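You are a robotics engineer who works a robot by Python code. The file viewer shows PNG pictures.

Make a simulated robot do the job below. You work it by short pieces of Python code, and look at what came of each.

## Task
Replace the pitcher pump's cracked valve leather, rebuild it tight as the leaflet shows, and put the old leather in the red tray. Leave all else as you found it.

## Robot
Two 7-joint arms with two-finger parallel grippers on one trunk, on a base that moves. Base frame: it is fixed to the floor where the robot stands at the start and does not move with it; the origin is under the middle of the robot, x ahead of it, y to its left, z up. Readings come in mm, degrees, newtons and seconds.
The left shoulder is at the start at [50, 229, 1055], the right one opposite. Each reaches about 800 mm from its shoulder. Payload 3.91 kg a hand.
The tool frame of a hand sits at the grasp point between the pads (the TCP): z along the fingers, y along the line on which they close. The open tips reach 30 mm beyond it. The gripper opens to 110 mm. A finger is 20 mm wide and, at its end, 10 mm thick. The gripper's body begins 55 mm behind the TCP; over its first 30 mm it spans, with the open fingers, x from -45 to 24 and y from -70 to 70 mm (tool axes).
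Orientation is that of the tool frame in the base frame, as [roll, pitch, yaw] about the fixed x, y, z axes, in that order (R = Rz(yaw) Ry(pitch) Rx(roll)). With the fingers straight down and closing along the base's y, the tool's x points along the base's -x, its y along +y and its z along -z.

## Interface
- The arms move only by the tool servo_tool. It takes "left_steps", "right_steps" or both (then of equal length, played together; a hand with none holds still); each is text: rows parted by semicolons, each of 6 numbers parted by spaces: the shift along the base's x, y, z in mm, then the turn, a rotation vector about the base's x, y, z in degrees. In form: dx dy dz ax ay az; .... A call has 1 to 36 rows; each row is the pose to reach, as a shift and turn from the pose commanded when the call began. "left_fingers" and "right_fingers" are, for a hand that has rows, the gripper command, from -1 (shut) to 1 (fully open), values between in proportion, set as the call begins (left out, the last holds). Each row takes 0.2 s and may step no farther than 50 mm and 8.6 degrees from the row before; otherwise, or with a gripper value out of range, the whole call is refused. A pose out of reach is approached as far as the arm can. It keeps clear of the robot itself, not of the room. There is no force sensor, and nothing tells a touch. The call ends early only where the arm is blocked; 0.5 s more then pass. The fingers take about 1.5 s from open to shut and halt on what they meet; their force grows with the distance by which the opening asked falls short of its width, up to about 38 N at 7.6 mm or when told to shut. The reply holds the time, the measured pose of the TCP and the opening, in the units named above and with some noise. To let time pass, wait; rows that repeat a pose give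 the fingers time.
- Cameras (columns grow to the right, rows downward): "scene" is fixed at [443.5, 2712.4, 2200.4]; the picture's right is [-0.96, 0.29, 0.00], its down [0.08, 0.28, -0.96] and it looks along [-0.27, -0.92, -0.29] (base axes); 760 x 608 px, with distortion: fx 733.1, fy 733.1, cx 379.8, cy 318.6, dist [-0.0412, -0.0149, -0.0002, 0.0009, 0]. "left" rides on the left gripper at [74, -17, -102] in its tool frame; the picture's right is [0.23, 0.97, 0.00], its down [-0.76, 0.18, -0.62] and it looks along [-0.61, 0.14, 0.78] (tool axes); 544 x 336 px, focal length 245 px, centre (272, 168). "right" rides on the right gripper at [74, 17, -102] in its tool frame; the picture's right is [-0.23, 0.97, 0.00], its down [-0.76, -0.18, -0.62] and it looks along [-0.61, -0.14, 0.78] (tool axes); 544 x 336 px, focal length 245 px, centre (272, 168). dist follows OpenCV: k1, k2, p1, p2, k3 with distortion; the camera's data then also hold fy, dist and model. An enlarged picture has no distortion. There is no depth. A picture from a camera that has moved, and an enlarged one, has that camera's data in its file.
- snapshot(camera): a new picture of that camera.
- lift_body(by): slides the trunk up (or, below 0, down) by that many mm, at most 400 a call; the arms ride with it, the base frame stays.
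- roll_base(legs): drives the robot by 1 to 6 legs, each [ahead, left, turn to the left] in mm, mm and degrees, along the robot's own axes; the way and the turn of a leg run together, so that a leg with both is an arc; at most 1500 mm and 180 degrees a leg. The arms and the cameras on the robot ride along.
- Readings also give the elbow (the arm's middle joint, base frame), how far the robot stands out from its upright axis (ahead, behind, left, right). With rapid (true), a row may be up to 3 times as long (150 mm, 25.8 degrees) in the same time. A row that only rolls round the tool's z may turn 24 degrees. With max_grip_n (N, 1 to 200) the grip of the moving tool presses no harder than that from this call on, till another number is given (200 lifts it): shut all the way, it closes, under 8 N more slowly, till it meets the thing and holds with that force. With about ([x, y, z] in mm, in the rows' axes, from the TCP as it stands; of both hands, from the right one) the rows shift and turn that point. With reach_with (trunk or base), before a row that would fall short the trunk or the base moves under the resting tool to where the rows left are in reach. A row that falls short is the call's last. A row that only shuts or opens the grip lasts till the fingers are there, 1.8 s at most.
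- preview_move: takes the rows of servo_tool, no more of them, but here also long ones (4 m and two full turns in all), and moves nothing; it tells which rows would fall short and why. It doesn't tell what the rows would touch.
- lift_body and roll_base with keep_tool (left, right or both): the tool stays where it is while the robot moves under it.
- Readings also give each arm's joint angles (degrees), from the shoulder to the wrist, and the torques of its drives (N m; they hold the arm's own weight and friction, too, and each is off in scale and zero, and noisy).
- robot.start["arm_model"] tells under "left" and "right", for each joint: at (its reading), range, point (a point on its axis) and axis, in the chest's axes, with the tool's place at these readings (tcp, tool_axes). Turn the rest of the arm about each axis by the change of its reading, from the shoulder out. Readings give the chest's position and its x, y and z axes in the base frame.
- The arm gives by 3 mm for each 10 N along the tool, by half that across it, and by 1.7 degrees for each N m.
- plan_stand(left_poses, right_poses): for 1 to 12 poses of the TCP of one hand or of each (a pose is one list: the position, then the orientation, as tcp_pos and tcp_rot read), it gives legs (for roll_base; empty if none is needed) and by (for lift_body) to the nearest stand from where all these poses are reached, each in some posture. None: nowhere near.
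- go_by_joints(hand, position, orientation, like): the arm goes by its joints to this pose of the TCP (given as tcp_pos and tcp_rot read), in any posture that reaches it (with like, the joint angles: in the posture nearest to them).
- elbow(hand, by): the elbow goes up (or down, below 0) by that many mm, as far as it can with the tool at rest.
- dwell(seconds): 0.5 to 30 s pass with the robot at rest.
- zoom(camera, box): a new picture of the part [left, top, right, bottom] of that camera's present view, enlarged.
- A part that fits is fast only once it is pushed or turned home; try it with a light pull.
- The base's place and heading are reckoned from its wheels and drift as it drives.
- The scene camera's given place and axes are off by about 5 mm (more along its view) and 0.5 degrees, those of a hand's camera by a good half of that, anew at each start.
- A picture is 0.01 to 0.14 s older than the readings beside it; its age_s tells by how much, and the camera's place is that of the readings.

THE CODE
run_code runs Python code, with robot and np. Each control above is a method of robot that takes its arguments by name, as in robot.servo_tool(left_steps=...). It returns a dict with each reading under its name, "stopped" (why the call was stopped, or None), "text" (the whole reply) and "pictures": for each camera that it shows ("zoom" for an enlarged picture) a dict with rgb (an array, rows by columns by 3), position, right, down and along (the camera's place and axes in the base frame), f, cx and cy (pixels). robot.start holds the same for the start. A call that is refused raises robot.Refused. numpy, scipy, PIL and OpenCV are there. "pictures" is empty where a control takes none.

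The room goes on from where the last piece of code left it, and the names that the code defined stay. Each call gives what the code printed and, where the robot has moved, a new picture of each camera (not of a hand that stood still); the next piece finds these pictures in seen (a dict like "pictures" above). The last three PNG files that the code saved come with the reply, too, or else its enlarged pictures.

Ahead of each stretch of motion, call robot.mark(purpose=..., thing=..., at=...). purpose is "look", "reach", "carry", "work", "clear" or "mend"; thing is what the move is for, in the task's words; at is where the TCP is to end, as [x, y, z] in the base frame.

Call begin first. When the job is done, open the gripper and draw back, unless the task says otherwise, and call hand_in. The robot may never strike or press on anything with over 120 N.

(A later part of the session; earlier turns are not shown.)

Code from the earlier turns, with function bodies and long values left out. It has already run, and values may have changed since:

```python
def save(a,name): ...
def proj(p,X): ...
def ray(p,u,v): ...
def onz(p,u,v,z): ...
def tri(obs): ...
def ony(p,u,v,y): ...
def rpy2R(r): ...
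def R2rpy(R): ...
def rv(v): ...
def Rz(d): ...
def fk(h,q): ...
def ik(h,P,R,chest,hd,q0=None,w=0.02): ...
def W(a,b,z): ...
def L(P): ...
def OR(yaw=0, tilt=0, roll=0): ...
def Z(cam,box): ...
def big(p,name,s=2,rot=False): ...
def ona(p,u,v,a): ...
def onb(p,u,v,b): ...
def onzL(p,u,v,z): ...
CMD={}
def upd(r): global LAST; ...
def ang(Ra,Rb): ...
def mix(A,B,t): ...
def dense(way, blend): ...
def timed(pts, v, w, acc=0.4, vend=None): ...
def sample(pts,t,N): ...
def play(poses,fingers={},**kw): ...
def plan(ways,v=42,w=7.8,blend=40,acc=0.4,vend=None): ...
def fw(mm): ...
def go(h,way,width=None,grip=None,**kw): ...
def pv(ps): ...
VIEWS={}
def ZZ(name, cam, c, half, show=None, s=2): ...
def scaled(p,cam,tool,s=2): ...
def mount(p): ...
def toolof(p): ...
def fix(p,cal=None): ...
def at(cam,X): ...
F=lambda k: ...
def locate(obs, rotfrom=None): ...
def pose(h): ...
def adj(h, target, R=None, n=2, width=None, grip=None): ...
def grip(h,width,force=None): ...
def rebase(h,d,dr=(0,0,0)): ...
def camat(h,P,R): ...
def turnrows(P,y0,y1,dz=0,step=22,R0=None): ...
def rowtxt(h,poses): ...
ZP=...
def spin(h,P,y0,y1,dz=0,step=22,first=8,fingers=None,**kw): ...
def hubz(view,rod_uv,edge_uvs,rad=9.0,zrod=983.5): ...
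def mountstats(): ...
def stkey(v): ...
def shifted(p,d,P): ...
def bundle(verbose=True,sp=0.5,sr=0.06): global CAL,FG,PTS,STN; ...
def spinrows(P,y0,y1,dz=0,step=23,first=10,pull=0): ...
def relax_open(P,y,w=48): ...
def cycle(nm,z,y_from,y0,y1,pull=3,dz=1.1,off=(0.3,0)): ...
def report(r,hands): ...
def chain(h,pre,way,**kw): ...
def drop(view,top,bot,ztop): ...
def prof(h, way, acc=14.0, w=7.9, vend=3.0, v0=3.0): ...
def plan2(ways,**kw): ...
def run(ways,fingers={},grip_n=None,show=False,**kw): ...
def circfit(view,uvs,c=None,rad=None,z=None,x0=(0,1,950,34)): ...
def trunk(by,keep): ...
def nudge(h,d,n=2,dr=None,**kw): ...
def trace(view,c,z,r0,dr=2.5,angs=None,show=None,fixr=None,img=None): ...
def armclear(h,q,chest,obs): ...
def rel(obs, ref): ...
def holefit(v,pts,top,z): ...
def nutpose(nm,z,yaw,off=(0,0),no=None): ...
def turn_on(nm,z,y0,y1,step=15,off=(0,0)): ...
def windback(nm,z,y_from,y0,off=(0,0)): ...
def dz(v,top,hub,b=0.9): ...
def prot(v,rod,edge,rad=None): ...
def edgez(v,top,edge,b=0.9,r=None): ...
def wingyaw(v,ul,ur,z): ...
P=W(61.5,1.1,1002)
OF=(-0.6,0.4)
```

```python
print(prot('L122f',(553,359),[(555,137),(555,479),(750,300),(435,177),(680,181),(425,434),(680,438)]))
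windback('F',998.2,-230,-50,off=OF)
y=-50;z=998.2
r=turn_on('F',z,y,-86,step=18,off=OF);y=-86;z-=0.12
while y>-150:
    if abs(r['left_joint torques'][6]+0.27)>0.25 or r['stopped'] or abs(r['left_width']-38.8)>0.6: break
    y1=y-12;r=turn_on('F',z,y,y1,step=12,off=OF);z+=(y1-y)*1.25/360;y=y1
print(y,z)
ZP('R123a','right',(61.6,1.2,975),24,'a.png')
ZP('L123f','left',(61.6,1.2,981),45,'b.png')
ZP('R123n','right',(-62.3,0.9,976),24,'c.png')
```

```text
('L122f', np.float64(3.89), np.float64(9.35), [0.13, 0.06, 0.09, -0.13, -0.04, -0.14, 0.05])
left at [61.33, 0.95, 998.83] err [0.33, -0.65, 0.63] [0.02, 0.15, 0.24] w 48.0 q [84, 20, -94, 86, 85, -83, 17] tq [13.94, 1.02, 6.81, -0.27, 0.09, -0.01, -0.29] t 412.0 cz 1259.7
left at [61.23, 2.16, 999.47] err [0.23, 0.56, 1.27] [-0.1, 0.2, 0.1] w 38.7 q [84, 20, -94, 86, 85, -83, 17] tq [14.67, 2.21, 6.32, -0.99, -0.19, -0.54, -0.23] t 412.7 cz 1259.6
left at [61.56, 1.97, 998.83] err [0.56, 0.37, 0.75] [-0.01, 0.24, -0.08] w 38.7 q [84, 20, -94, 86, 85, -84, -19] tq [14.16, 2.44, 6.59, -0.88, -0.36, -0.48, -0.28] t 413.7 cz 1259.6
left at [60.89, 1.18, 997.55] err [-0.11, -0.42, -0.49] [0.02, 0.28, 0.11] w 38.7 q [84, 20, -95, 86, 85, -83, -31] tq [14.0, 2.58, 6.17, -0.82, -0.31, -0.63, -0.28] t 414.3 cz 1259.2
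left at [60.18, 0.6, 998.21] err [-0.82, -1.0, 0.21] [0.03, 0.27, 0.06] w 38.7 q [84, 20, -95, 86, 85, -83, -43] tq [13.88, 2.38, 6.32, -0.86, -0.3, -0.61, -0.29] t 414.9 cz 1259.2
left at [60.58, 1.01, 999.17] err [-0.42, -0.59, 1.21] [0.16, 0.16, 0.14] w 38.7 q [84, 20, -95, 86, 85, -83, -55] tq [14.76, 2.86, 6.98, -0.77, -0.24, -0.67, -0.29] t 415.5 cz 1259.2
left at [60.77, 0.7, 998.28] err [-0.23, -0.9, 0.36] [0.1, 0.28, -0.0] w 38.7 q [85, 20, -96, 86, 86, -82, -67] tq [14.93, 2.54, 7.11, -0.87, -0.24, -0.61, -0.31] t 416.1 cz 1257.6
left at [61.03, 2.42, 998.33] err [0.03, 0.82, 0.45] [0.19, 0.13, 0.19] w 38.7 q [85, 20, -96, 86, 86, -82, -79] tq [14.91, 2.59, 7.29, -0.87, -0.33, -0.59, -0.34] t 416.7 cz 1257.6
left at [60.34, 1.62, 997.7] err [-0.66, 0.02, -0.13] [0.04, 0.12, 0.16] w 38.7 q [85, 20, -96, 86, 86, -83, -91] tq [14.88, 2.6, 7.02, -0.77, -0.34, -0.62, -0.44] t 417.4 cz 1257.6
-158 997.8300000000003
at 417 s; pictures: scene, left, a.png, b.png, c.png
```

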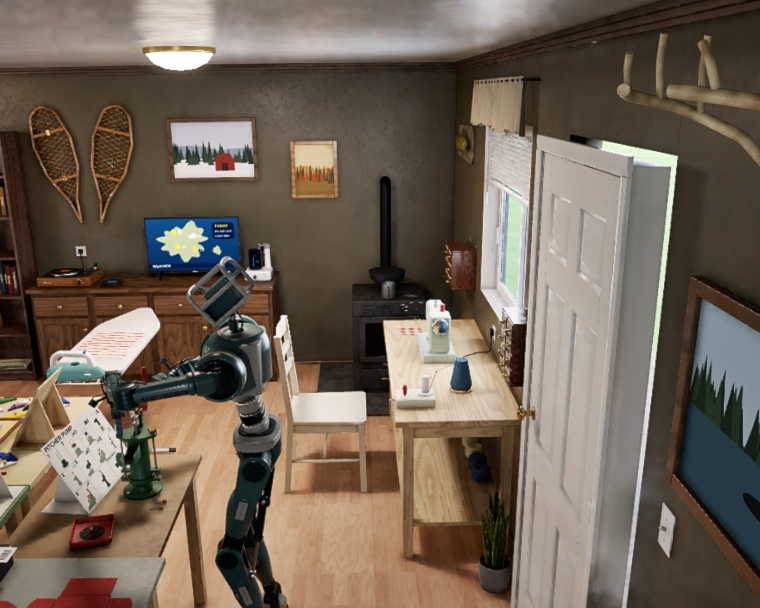

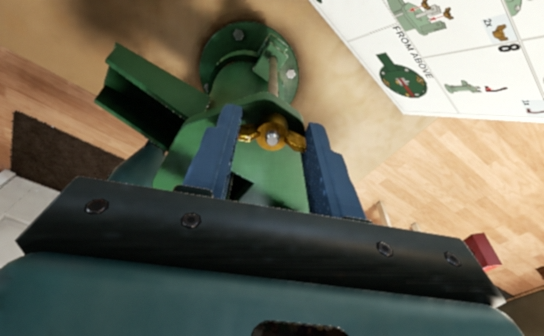

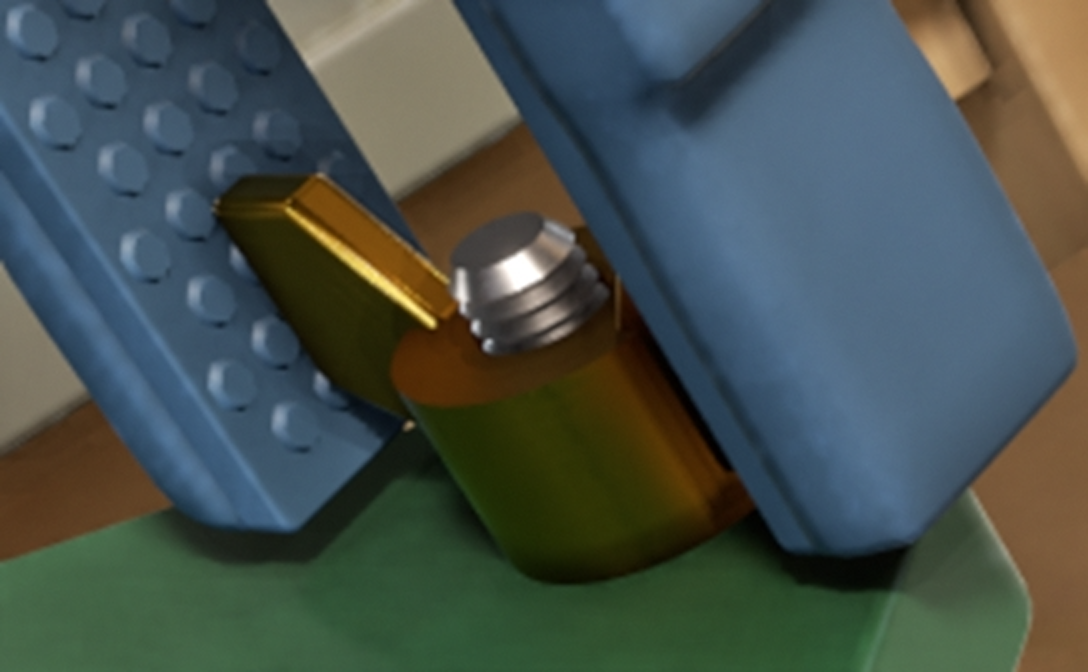

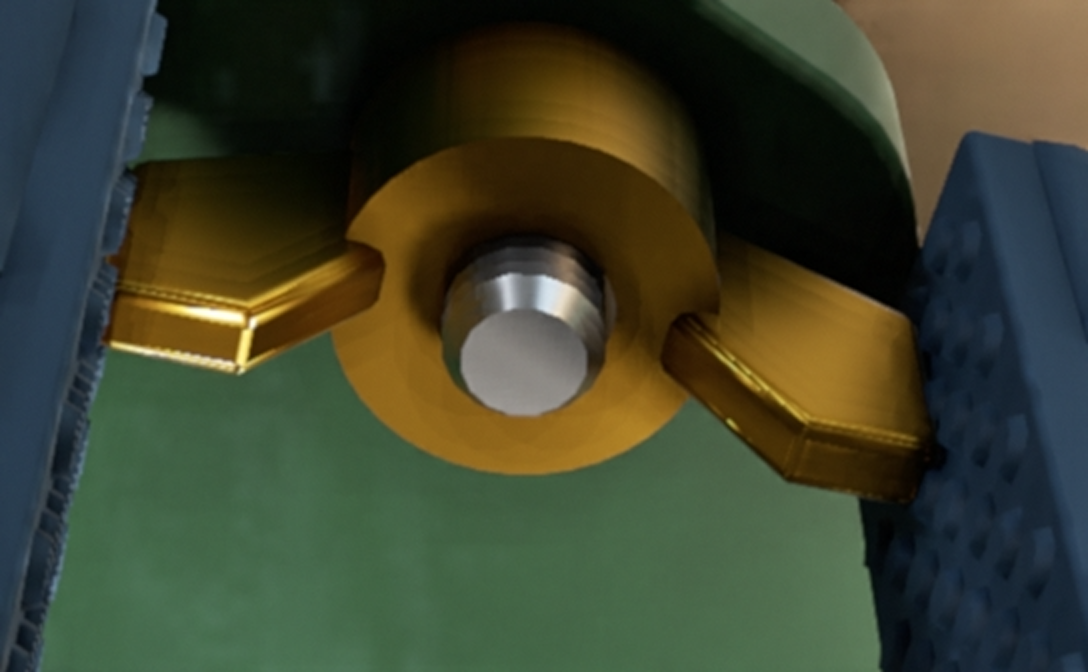

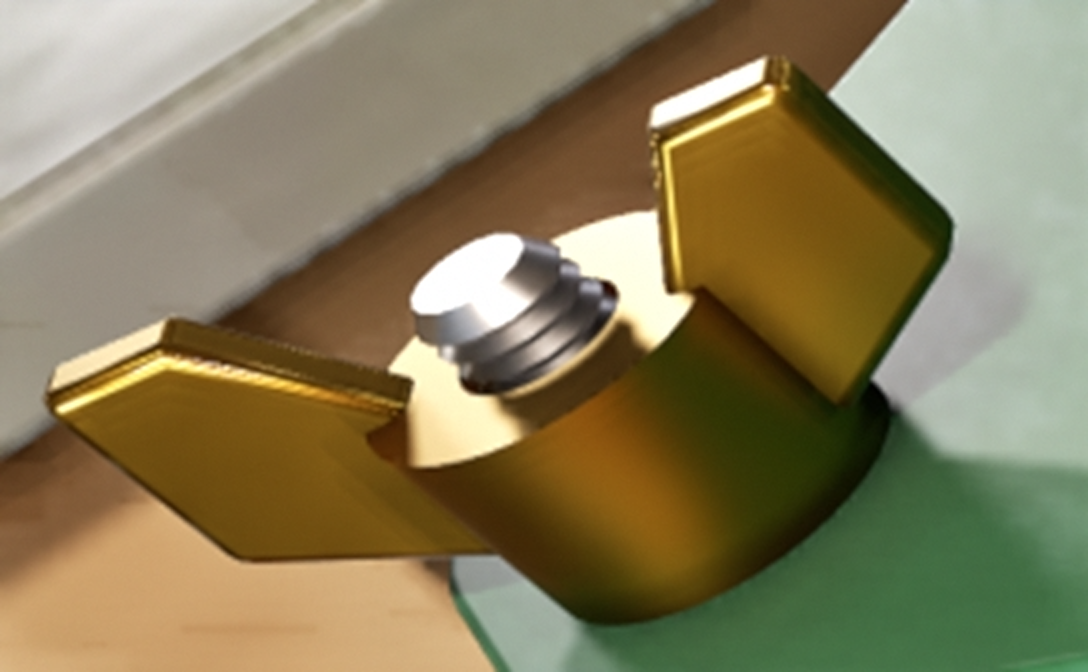

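```python
print(prot('L123f',(524,363),[(528,137),(528,474),(719,300),(410,173),(650,178),(395,428),(655,432)]))
def wing_auto():
    pass
while y>-199:
    y1=y-10;r=turn_on('F',z,y,y1,step=10,off=OF);z+=(y1-y)*1.25/360;y=y1
    if abs(r['left_joint torques'][6]+0.27)>0.27 or r['stopped'] or abs(r['left_width']-38.7)>0.4: break
print(y,z)
ZP('R124a','right',(61.6,1.2,975),24,'a.png')
ZP('L124f','left',(61.6,1.2,981),45,'b.png')
ZZ('S124','scene',(138,428),28,'c.png',1)
```

```text
('L123f', np.float64(4.46), np.float64(9.37), [0.09, 0.05, 0.0, -0.11, 0.02, -0.12, 0.08])
left at [61.83, 1.28, 998.26] err [0.83, -0.32, 0.46] [0.28, 0.09, 0.01] w 38.7 q [86, 20, -97, 86, 87, -82, -101] tq [15.56, 2.3, 6.58, -0.94, -0.39, -0.59, -0.5] t 417.9 cz 1256.7
left at [60.97, 0.81, 997.14] err [-0.03, -0.79, -0.62] [0.23, 0.01, 0.41] w 38.7 q [86, 20, -97, 86, 87, -82, -111] tq [15.09, 2.7, 6.8, -0.9, -0.5, -0.61, -0.53] t 418.6 cz 1256.7
left at [61.56, 1.88, 998.42] err [0.56, 0.28, 0.69] [0.21, -0.04, 0.69] w 38.7 q [86, 20, -96, 86, 86, -82, -120] tq [14.92, 2.6, 6.82, -0.64, -0.39, -0.56, -0.62] t 419.1 cz 1256.7
-188 997.7258333333338
at 419 s; pictures: scene, left, a.png, b.png, c.png
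```

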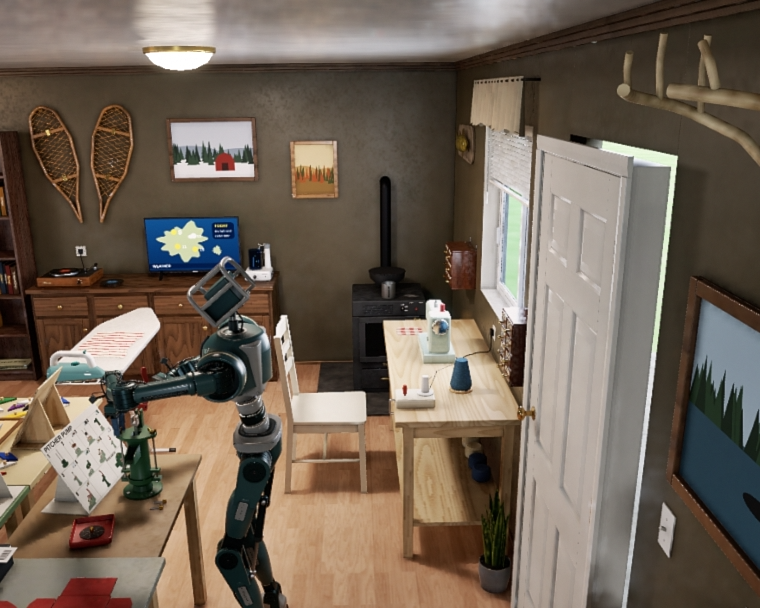

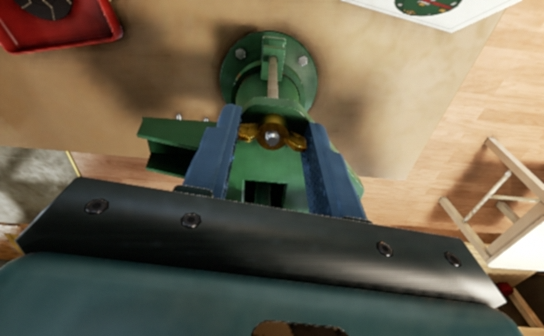

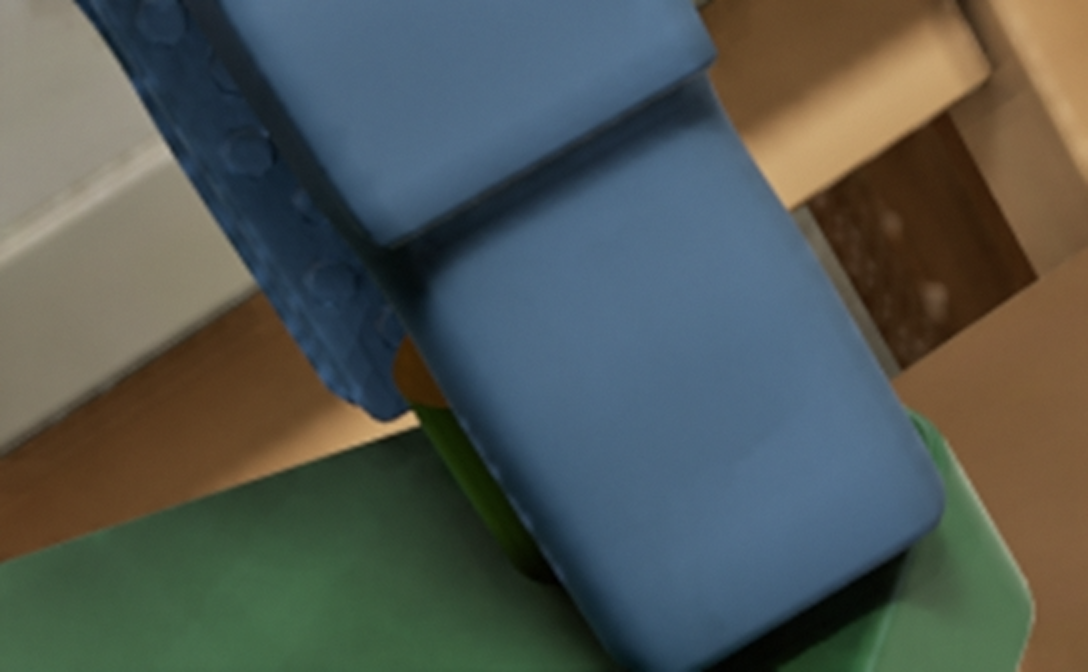

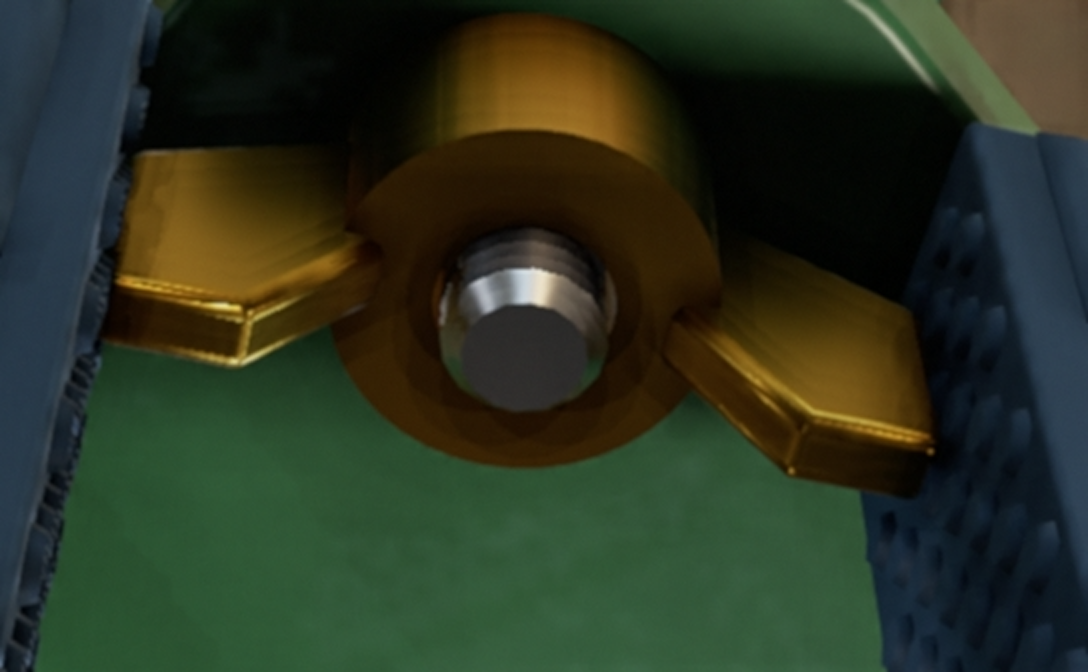

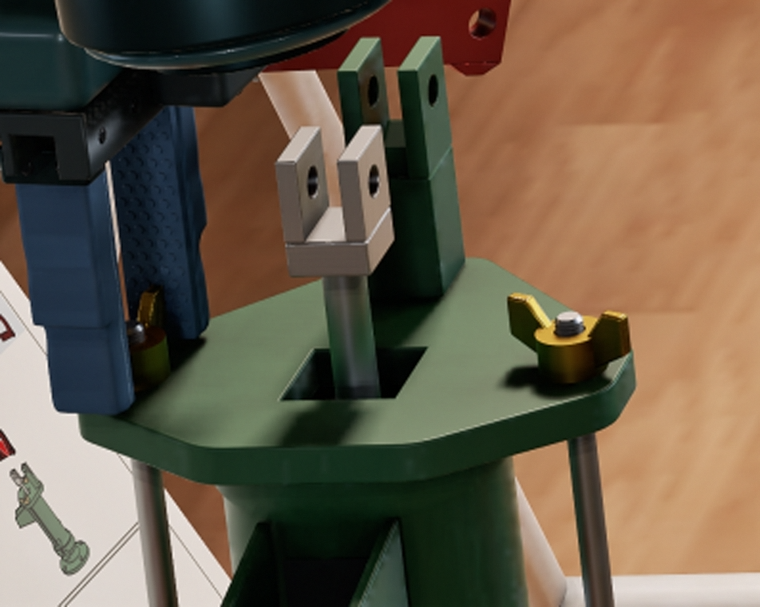

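```python
for k in range(2):
    y1=y-10;r=turn_on('F',z,y,y1,step=10,off=OF);z+=(y1-y)*1.25/360;y=y1
    ZP('L125%d'%k,'left',(61.6,1.2,981),45,'ab'[k]+'.png')
    if abs(r['left_joint torques'][6]+0.27)>0.5 or r['stopped'] or abs(r['left_width']-38.7)>0.25: break
print(y,z)
ZP('R125n','right',(-62.3,0.9,976),24,'c.png')
```

```text
left at [62.33, 1.11, 996.81] err [1.33, -0.49, -0.88] [0.14, 0.07, 0.79] w 38.7 q [86, 20, -96, 86, 86, -82, -130] tq [15.16, 2.56, 6.91, -0.77, -0.49, -0.67, -0.68] t 419.6 cz 1256.7
left at [61.34, -0.09, 997.62] err [0.34, -1.69, -0.03] [0.13, 0.14, 0.65] w 38.7 q [86, 20, -97, 86, 86, -82, -140] tq [15.55, 2.81, 6.67, -0.58, -0.46, -0.68, -0.73] t 420.1 cz 1259.8
-208 997.6563888888894
at 420 s; pictures: scene, left, a.png, b.png, c.png
```

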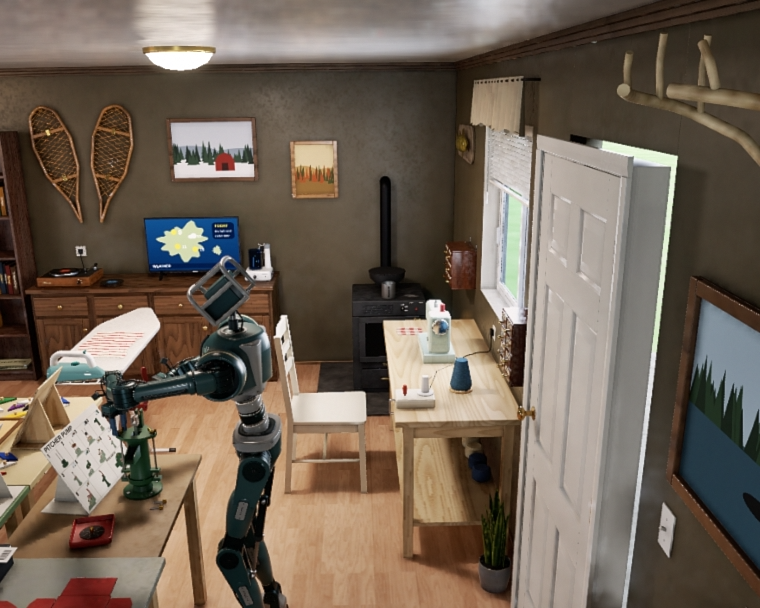

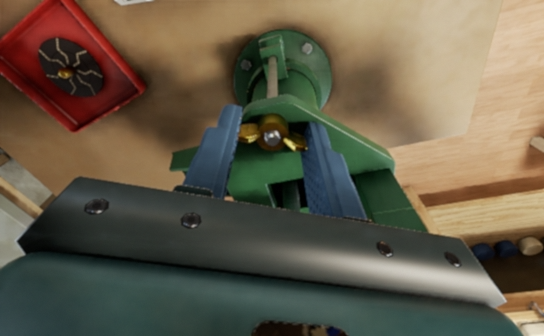

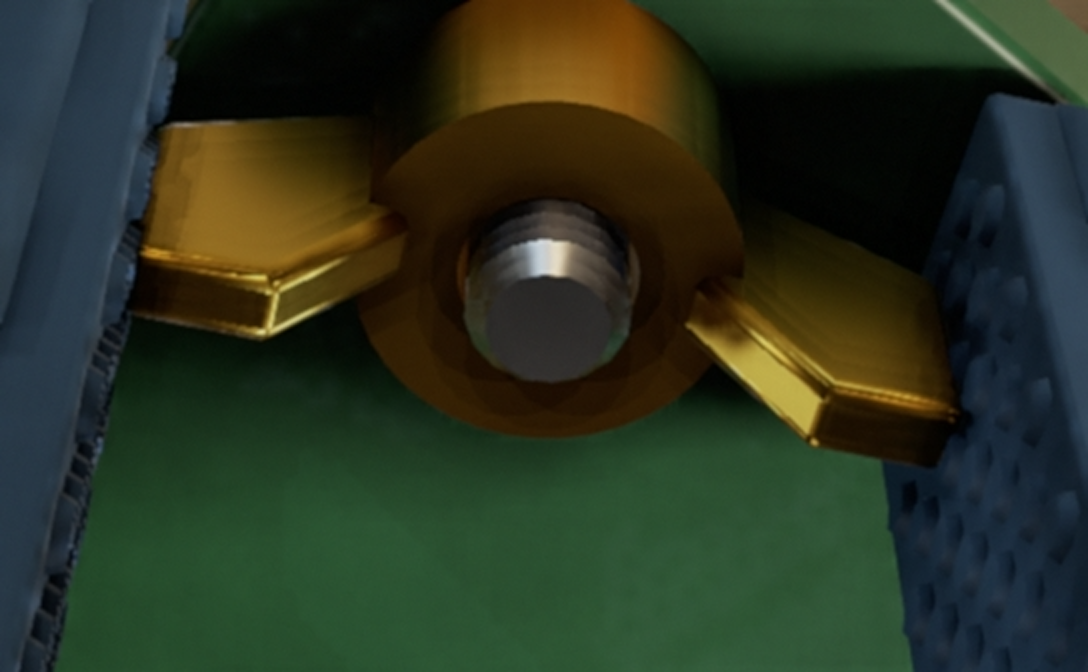

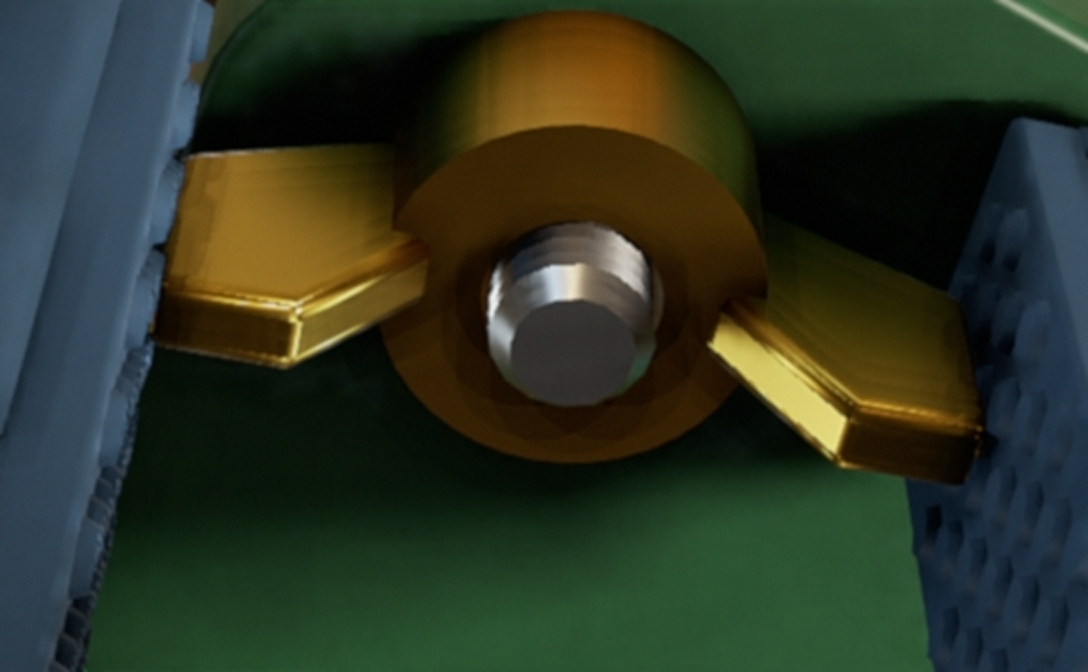

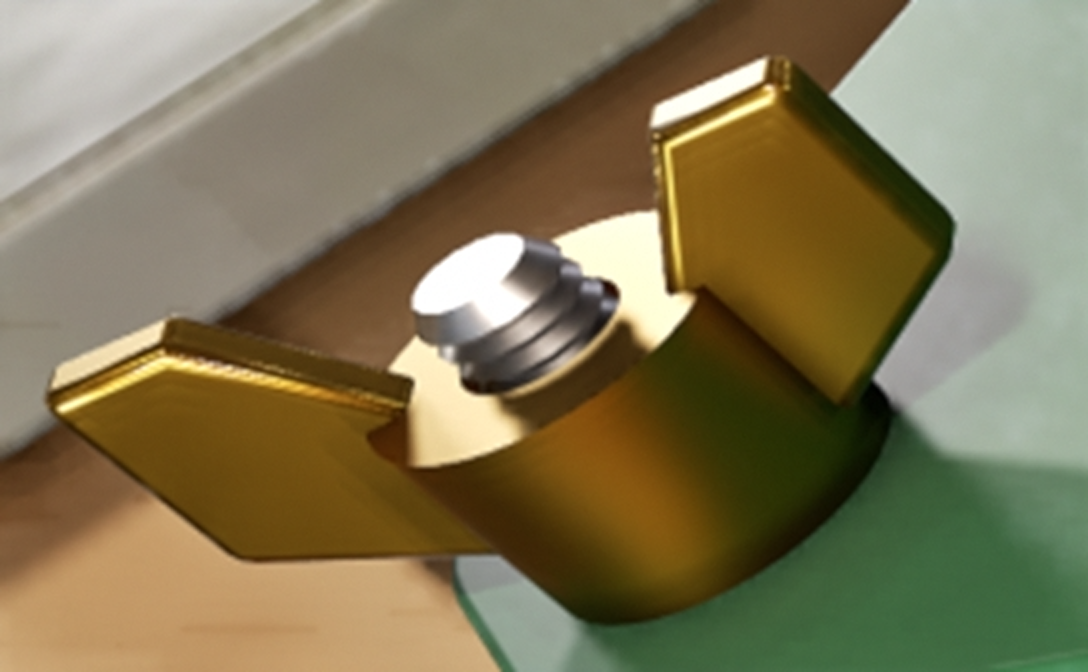

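```python
print(prot('L1251',(572,352),[(575,125),(573,463),(767,285),(455,163),(700,170),(445,420),(700,420)]))
print(prot('L124f',(524,358),[(526,130),(526,467),(720,290),(408,166),(650,172),(397,423),(655,425)]))
print(prot('L13f',(538,355),[(530,148),(545,461),(717,300),(359,300),(420,185),(415,425),(660,423),(670,195)]))
for n in ('L25f','L26f','L27f'):
    v=VIEWS[n];P_,R_=toolof(v);print(n,v['f'],L(P_).round(1))
save(VIEWS['L25f']['rgb'],'a.png');save(VIEWS['L26f']['rgb'],'b.png');save(VIEWS['R26a']['rgb'],'c.png')
```

```text
('L1251', np.float64(4.48), np.float64(9.37), [0.13, 0.08, 0.01, -0.08, -0.06, -0.03, -0.05])
('L124f', np.float64(4.66), np.float64(9.37), [0.07, 0.03, 0.05, -0.06, -0.04, -0.1, 0.05])
('L13f', np.float64(4.33), np.float64(9.68), [0.0, -0.11, -0.13, -0.12, 0.03, 0.2, 0.05, 0.09])
L25f 2147.2 [-124.1  194.1  754.3]
L26f 2135.6 [ 60.3   0.3 999.1]
L27f 2135.6 [ 61.    1.4 998.9]
at 420 s; pictures: a.png, b.png, c.png
```

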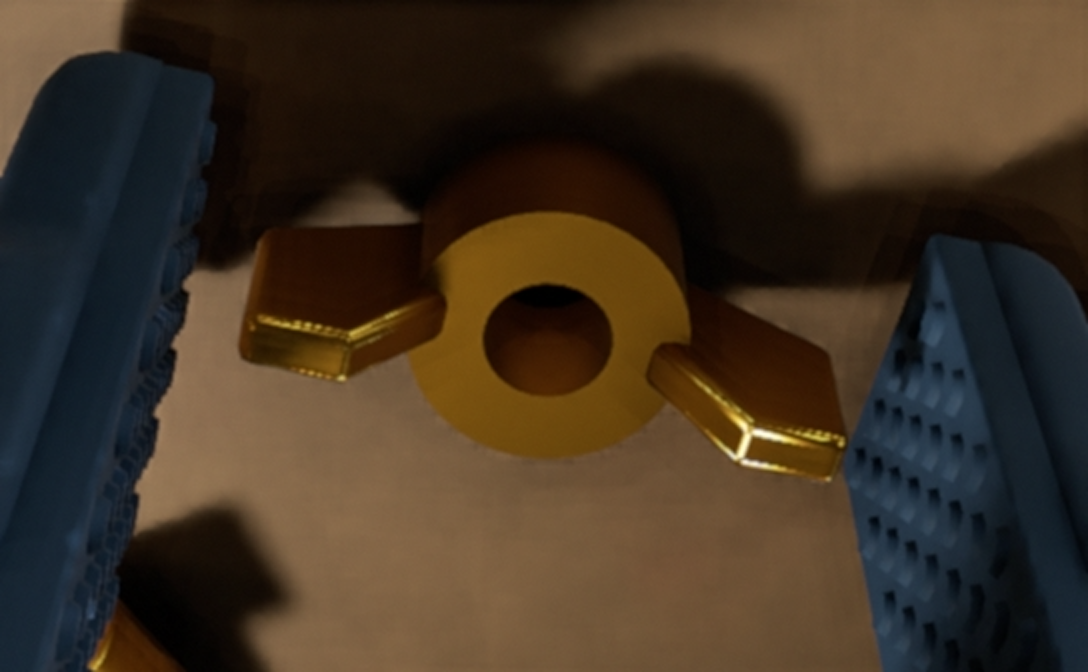

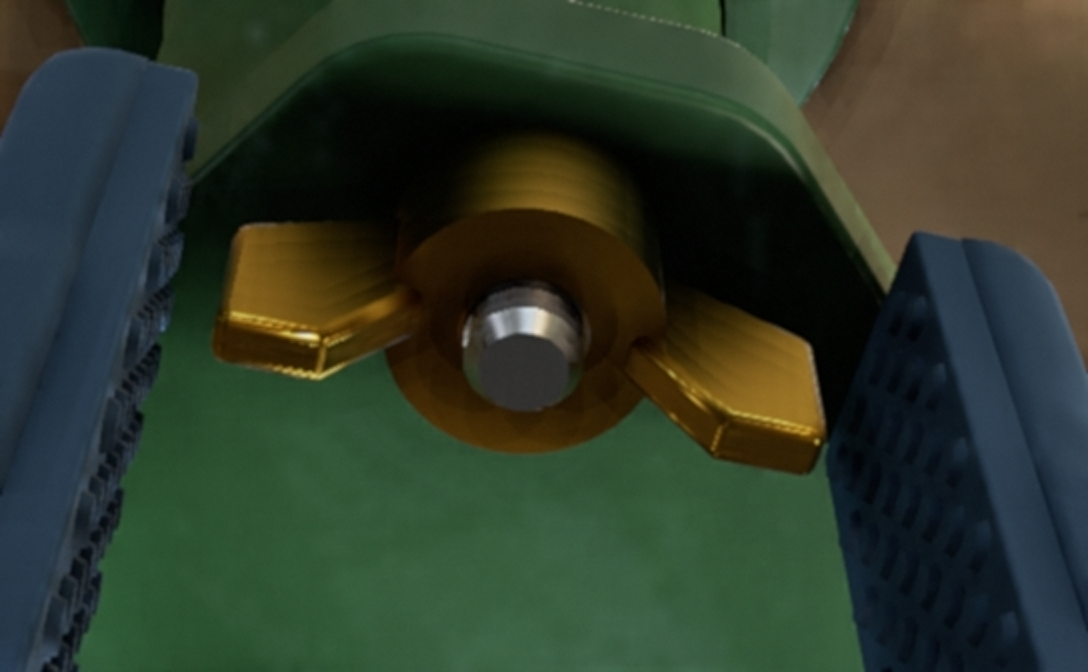

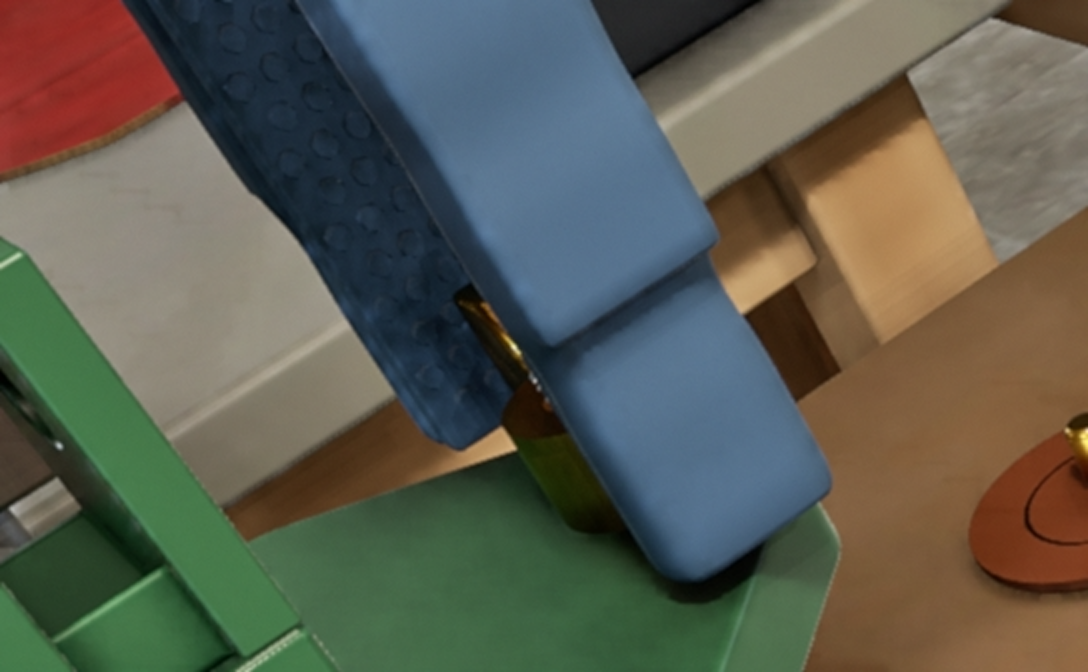

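```python
robot.mark(purpose='clear',thing='wing nut',at=W(61.6,1.2,1080).round(0).tolist())
r=play({'left':[CMD['left']]*2},{'left':fw(50)})
robot.mark(purpose='reach',thing='wing nut',at=W(-62.3,0.9,998).round(0).tolist())
r=run({'left':[(W(61.2,1.4,1084),OR(-190,0),28,22),(W(-62.3,0.9,1084),OR(-130,0),35,22),(W(-62.3,0.9,1025),OR(-113,0),25,5),(W(-62.3,0.9,998),OR(-113,0),14,0)]},acc=10,v0=8,vend=4,show=True)
if r:
    ZP('L126f','left',(-62.3,0.9,980),45,'a.png')
    ZP('R126a','right',(61.6,1.2,975),24,'b.png')
```

```text
left at [60.44, 2.36, 999.78] err [-0.56, 0.76, 2.12] [0.13, 0.19, -0.03] w 50.2 q [86, 20, -97, 86, 87, -82, -141] tq [14.8, 0.96, 6.74, -0.36, 0.04, -0.04, -0.28] t 420.9 cz 1259.7
left [[61, 2, 1009], [61, 2, 1030], [61, 1, 1056], [59, 1, 1074], [48, 1, 1083], [32, 1, 1084], [17, 1, 1084], [1, 1, 1084], [-15, 1, 1084], [-31, 1, 1084], [-46, 1, 1084], [-58, 1, 1077], [-62, 1, 1061], [-62, 1, 1038], [-62, 1, 1019], [-62, 1, 1006], [-62, 1, 998]]
left at [-62.3, 2.83, 997.8] err [0.0, 1.93, -0.2] [0.17, -0.33, 0.04] w 50.2 q [88, 26, -101, 115, 83, -80, -23] tq [11.18, 1.01, 6.41, -0.18, -0.01, 0.02, -0.3] t 424.8 cz 1254.7
at 425 s; pictures: scene, left, a.png, b.png
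```

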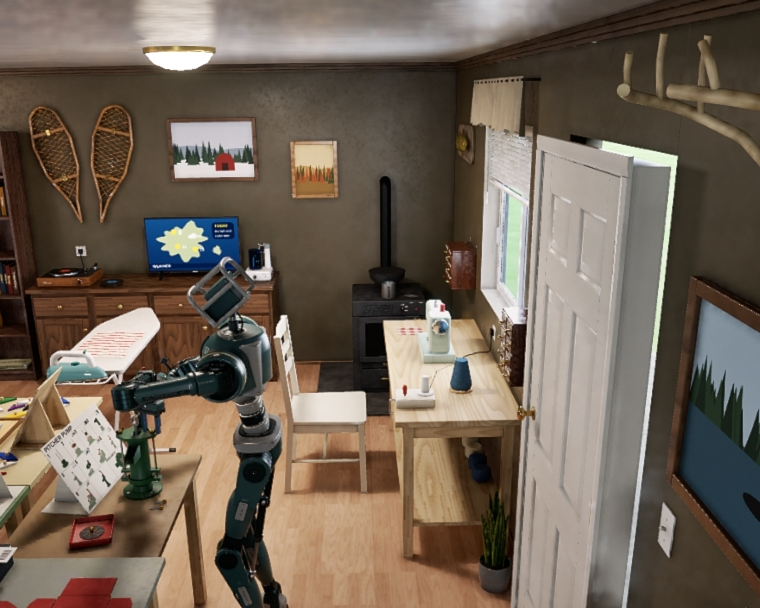

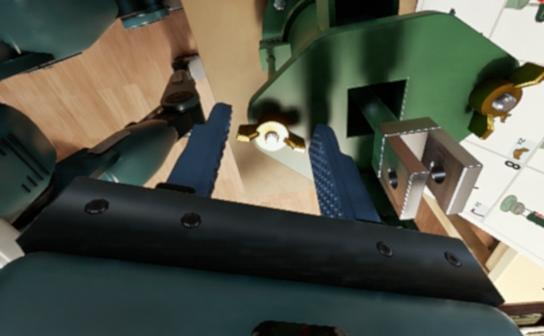

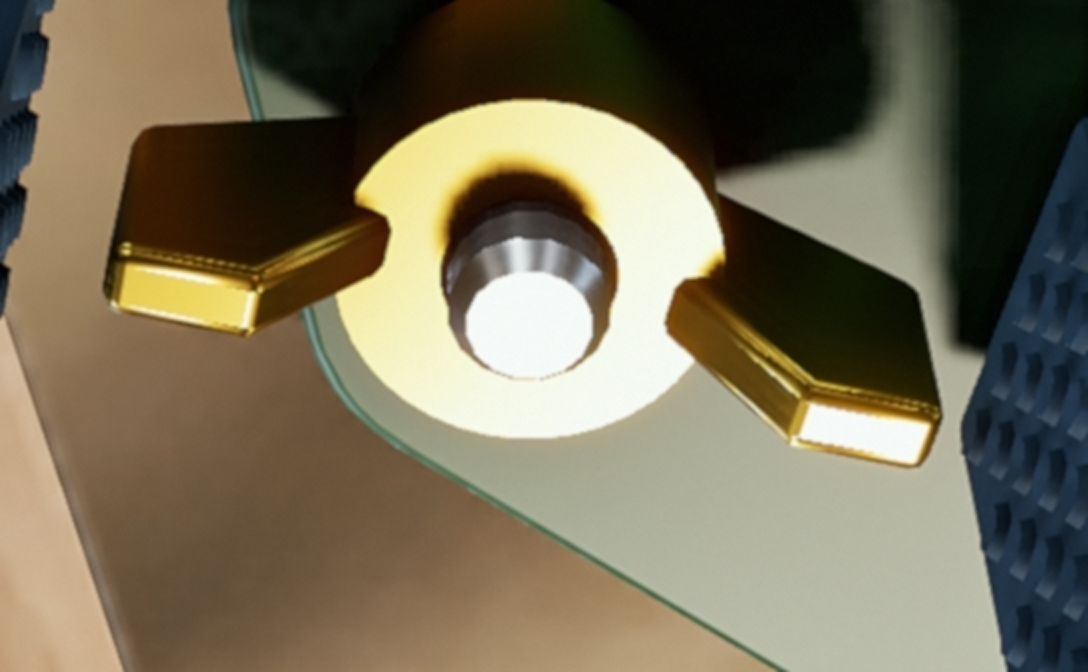

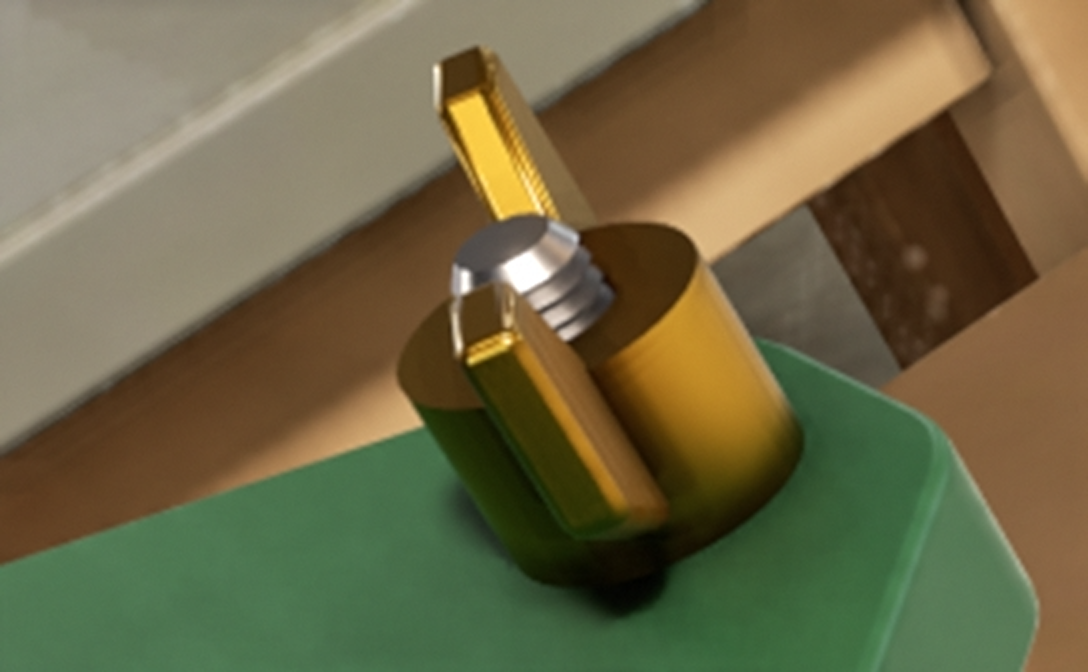

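```python
r=play({'left':[(W(-62.4,0.6,998),OR(-113,0))]*3},{'left':-1})
robot.mark(purpose='work',thing='wing nut',at=W(-62.3,0.9,998).round(0).tolist())
y=-113;z=998;w0=r['left_width']
while y>-234:
    st=14 if abs(r['left_joint torques'][6]+0.27)<0.25 else 10
    y1=y-st;r=turn_on('N',z,y,y1,step=st);z+=(y1-y)*1.25/360;y=y1
    if abs(r['left_joint torques'][6]+0.27)>0.42 or r['stopped'] or abs(r['left_width']-w0)>0.15: break
print(y,z)
ZP('L127f','left',(-62.3,0.9,980),45,'a.png')
ZP('R127a','right',(61.6,1.2,975),24,'b.png')
ZZ('S127','scene',(138,428),28,'c.png',1)
```

```text
left at [-62.5, 1.77, 999.42] err [-0.1, 1.17, 1.42] [0.05, -0.06, 0.01] w 38.9 q [88, 26, -100, 115, 83, -81, -23] tq [11.88, 1.17, 6.63, -0.43, 0.05, -0.14, -0.18] t 425.7 cz 1254.7
left at [-62.41, 1.67, 997.66] err [-0.11, 0.77, -0.29] [0.19, -0.02, 0.48] w 38.9 q [87, 25, -101, 114, 82, -80, -36] tq [12.27, 1.51, 6.4, 0.27, -0.4, 0.0, -0.54] t 426.5 cz 1263.7
left at [-62.57, 2.3, 998.92] err [-0.27, 1.4, 1.0] [0.1, 0.04, 0.85] w 38.9 q [88, 25, -102, 114, 83, -80, -46] tq [12.18, 1.03, 6.19, 0.15, -0.13, 0.01, -0.71] t 427.0 cz 1263.7
-137 997.9166666666667
at 427 s; pictures: scene, left, a.png, b.png, c.png
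```

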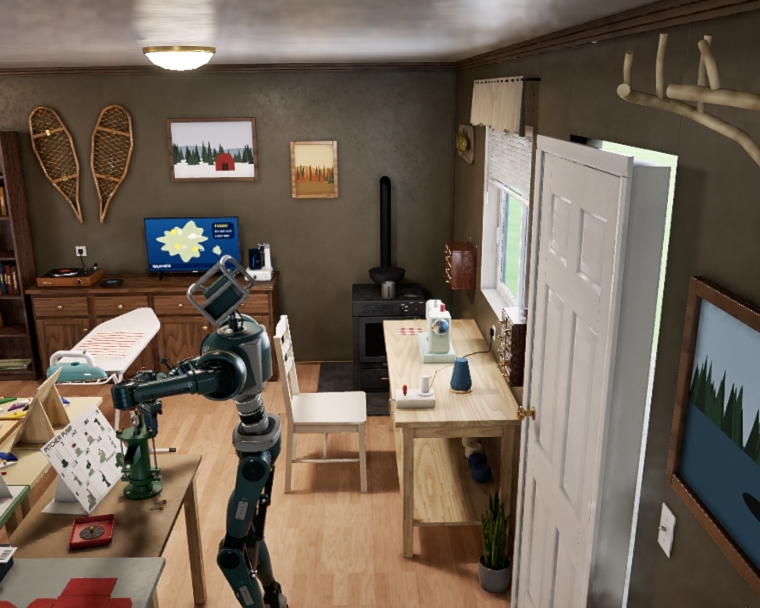

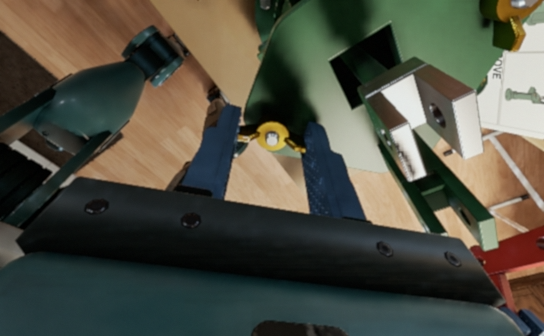

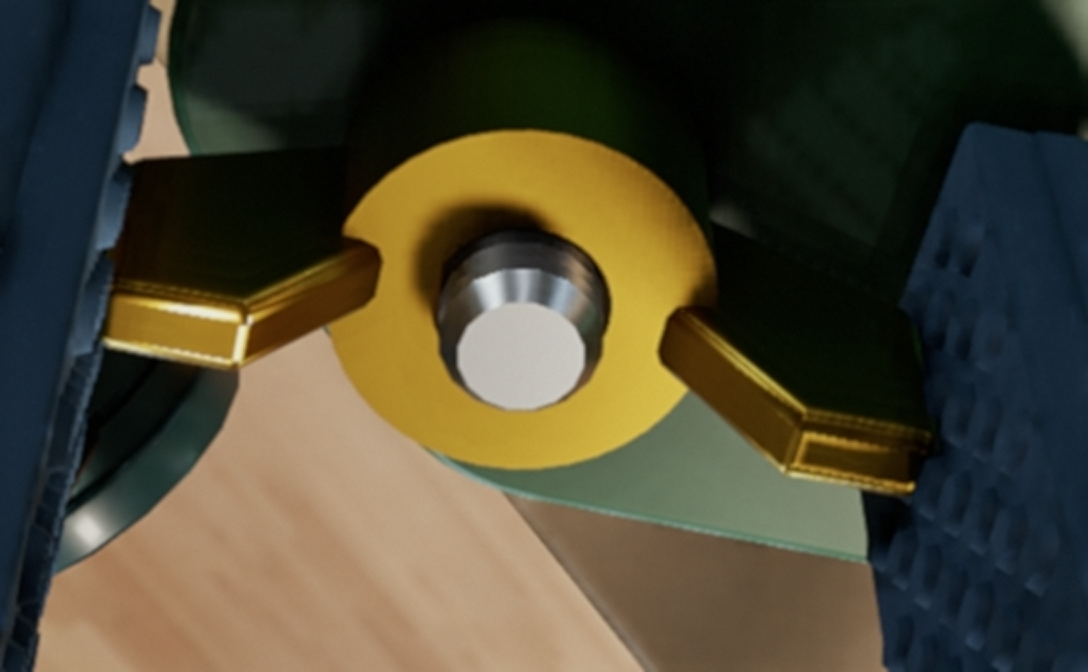

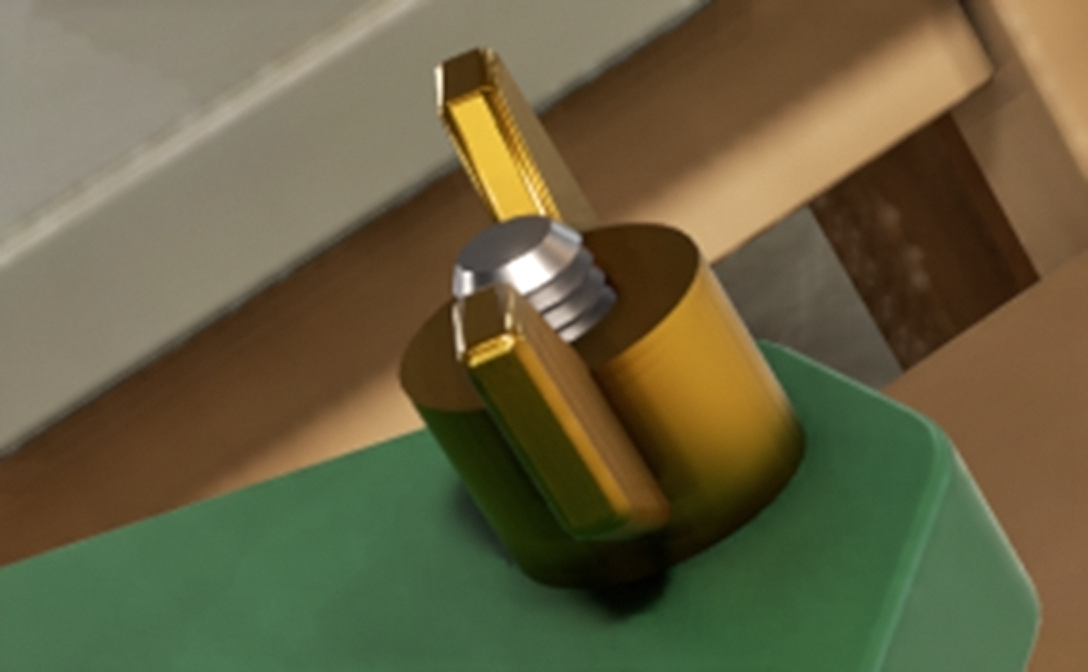

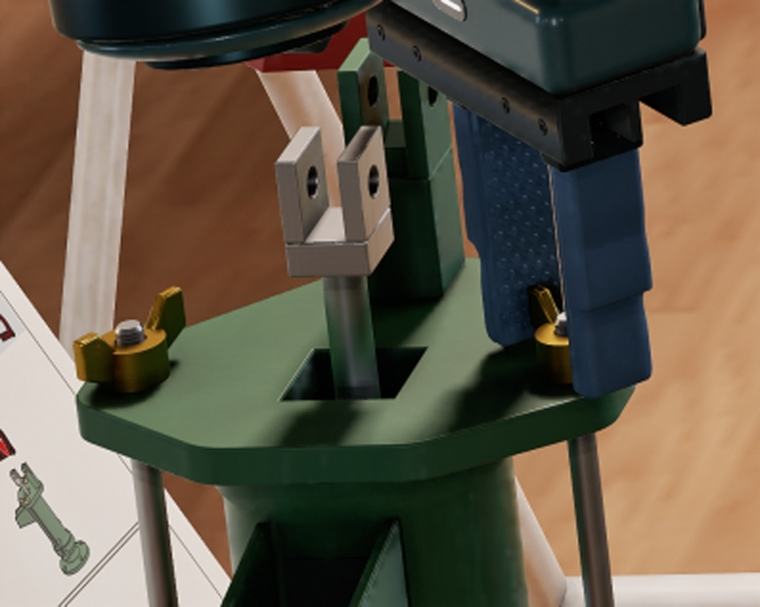

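```python
for k in range(2):
    y1=y-9;r=turn_on('N',z,y,y1,step=9);z+=(y1-y)*1.25/360;y=y1
    ZP('L128%d'%k,'left',(-62.3,0.9,980),45,'ab'[k]+'.png')
    if r['stopped'] or abs(r['left_width']-w0)>0.15: break
print(y,z)
```

```text
left at [-63.9, 0.08, 998.69] err [-1.6, -0.82, 0.8] [0.08, -0.04, 0.87] w 38.8 q [88, 25, -102, 114, 83, -80, -55] tq [12.01, 1.35, 6.5, 0.46, -0.33, 0.18, -0.77] t 427.7 cz 1263.7
left at [-62.5, 1.64, 999.54] err [-0.2, 0.74, 1.68] [-0.0, -0.06, 0.88] w 38.9 q [88, 25, -102, 114, 83, -79, -64] tq [11.96, 0.75, 5.99, 0.99, 0.17, -0.19, -0.81] t 428.3 cz 1263.7
-155 997.8541666666667
at 428 s; pictures: scene, left, a.png, b.png
```

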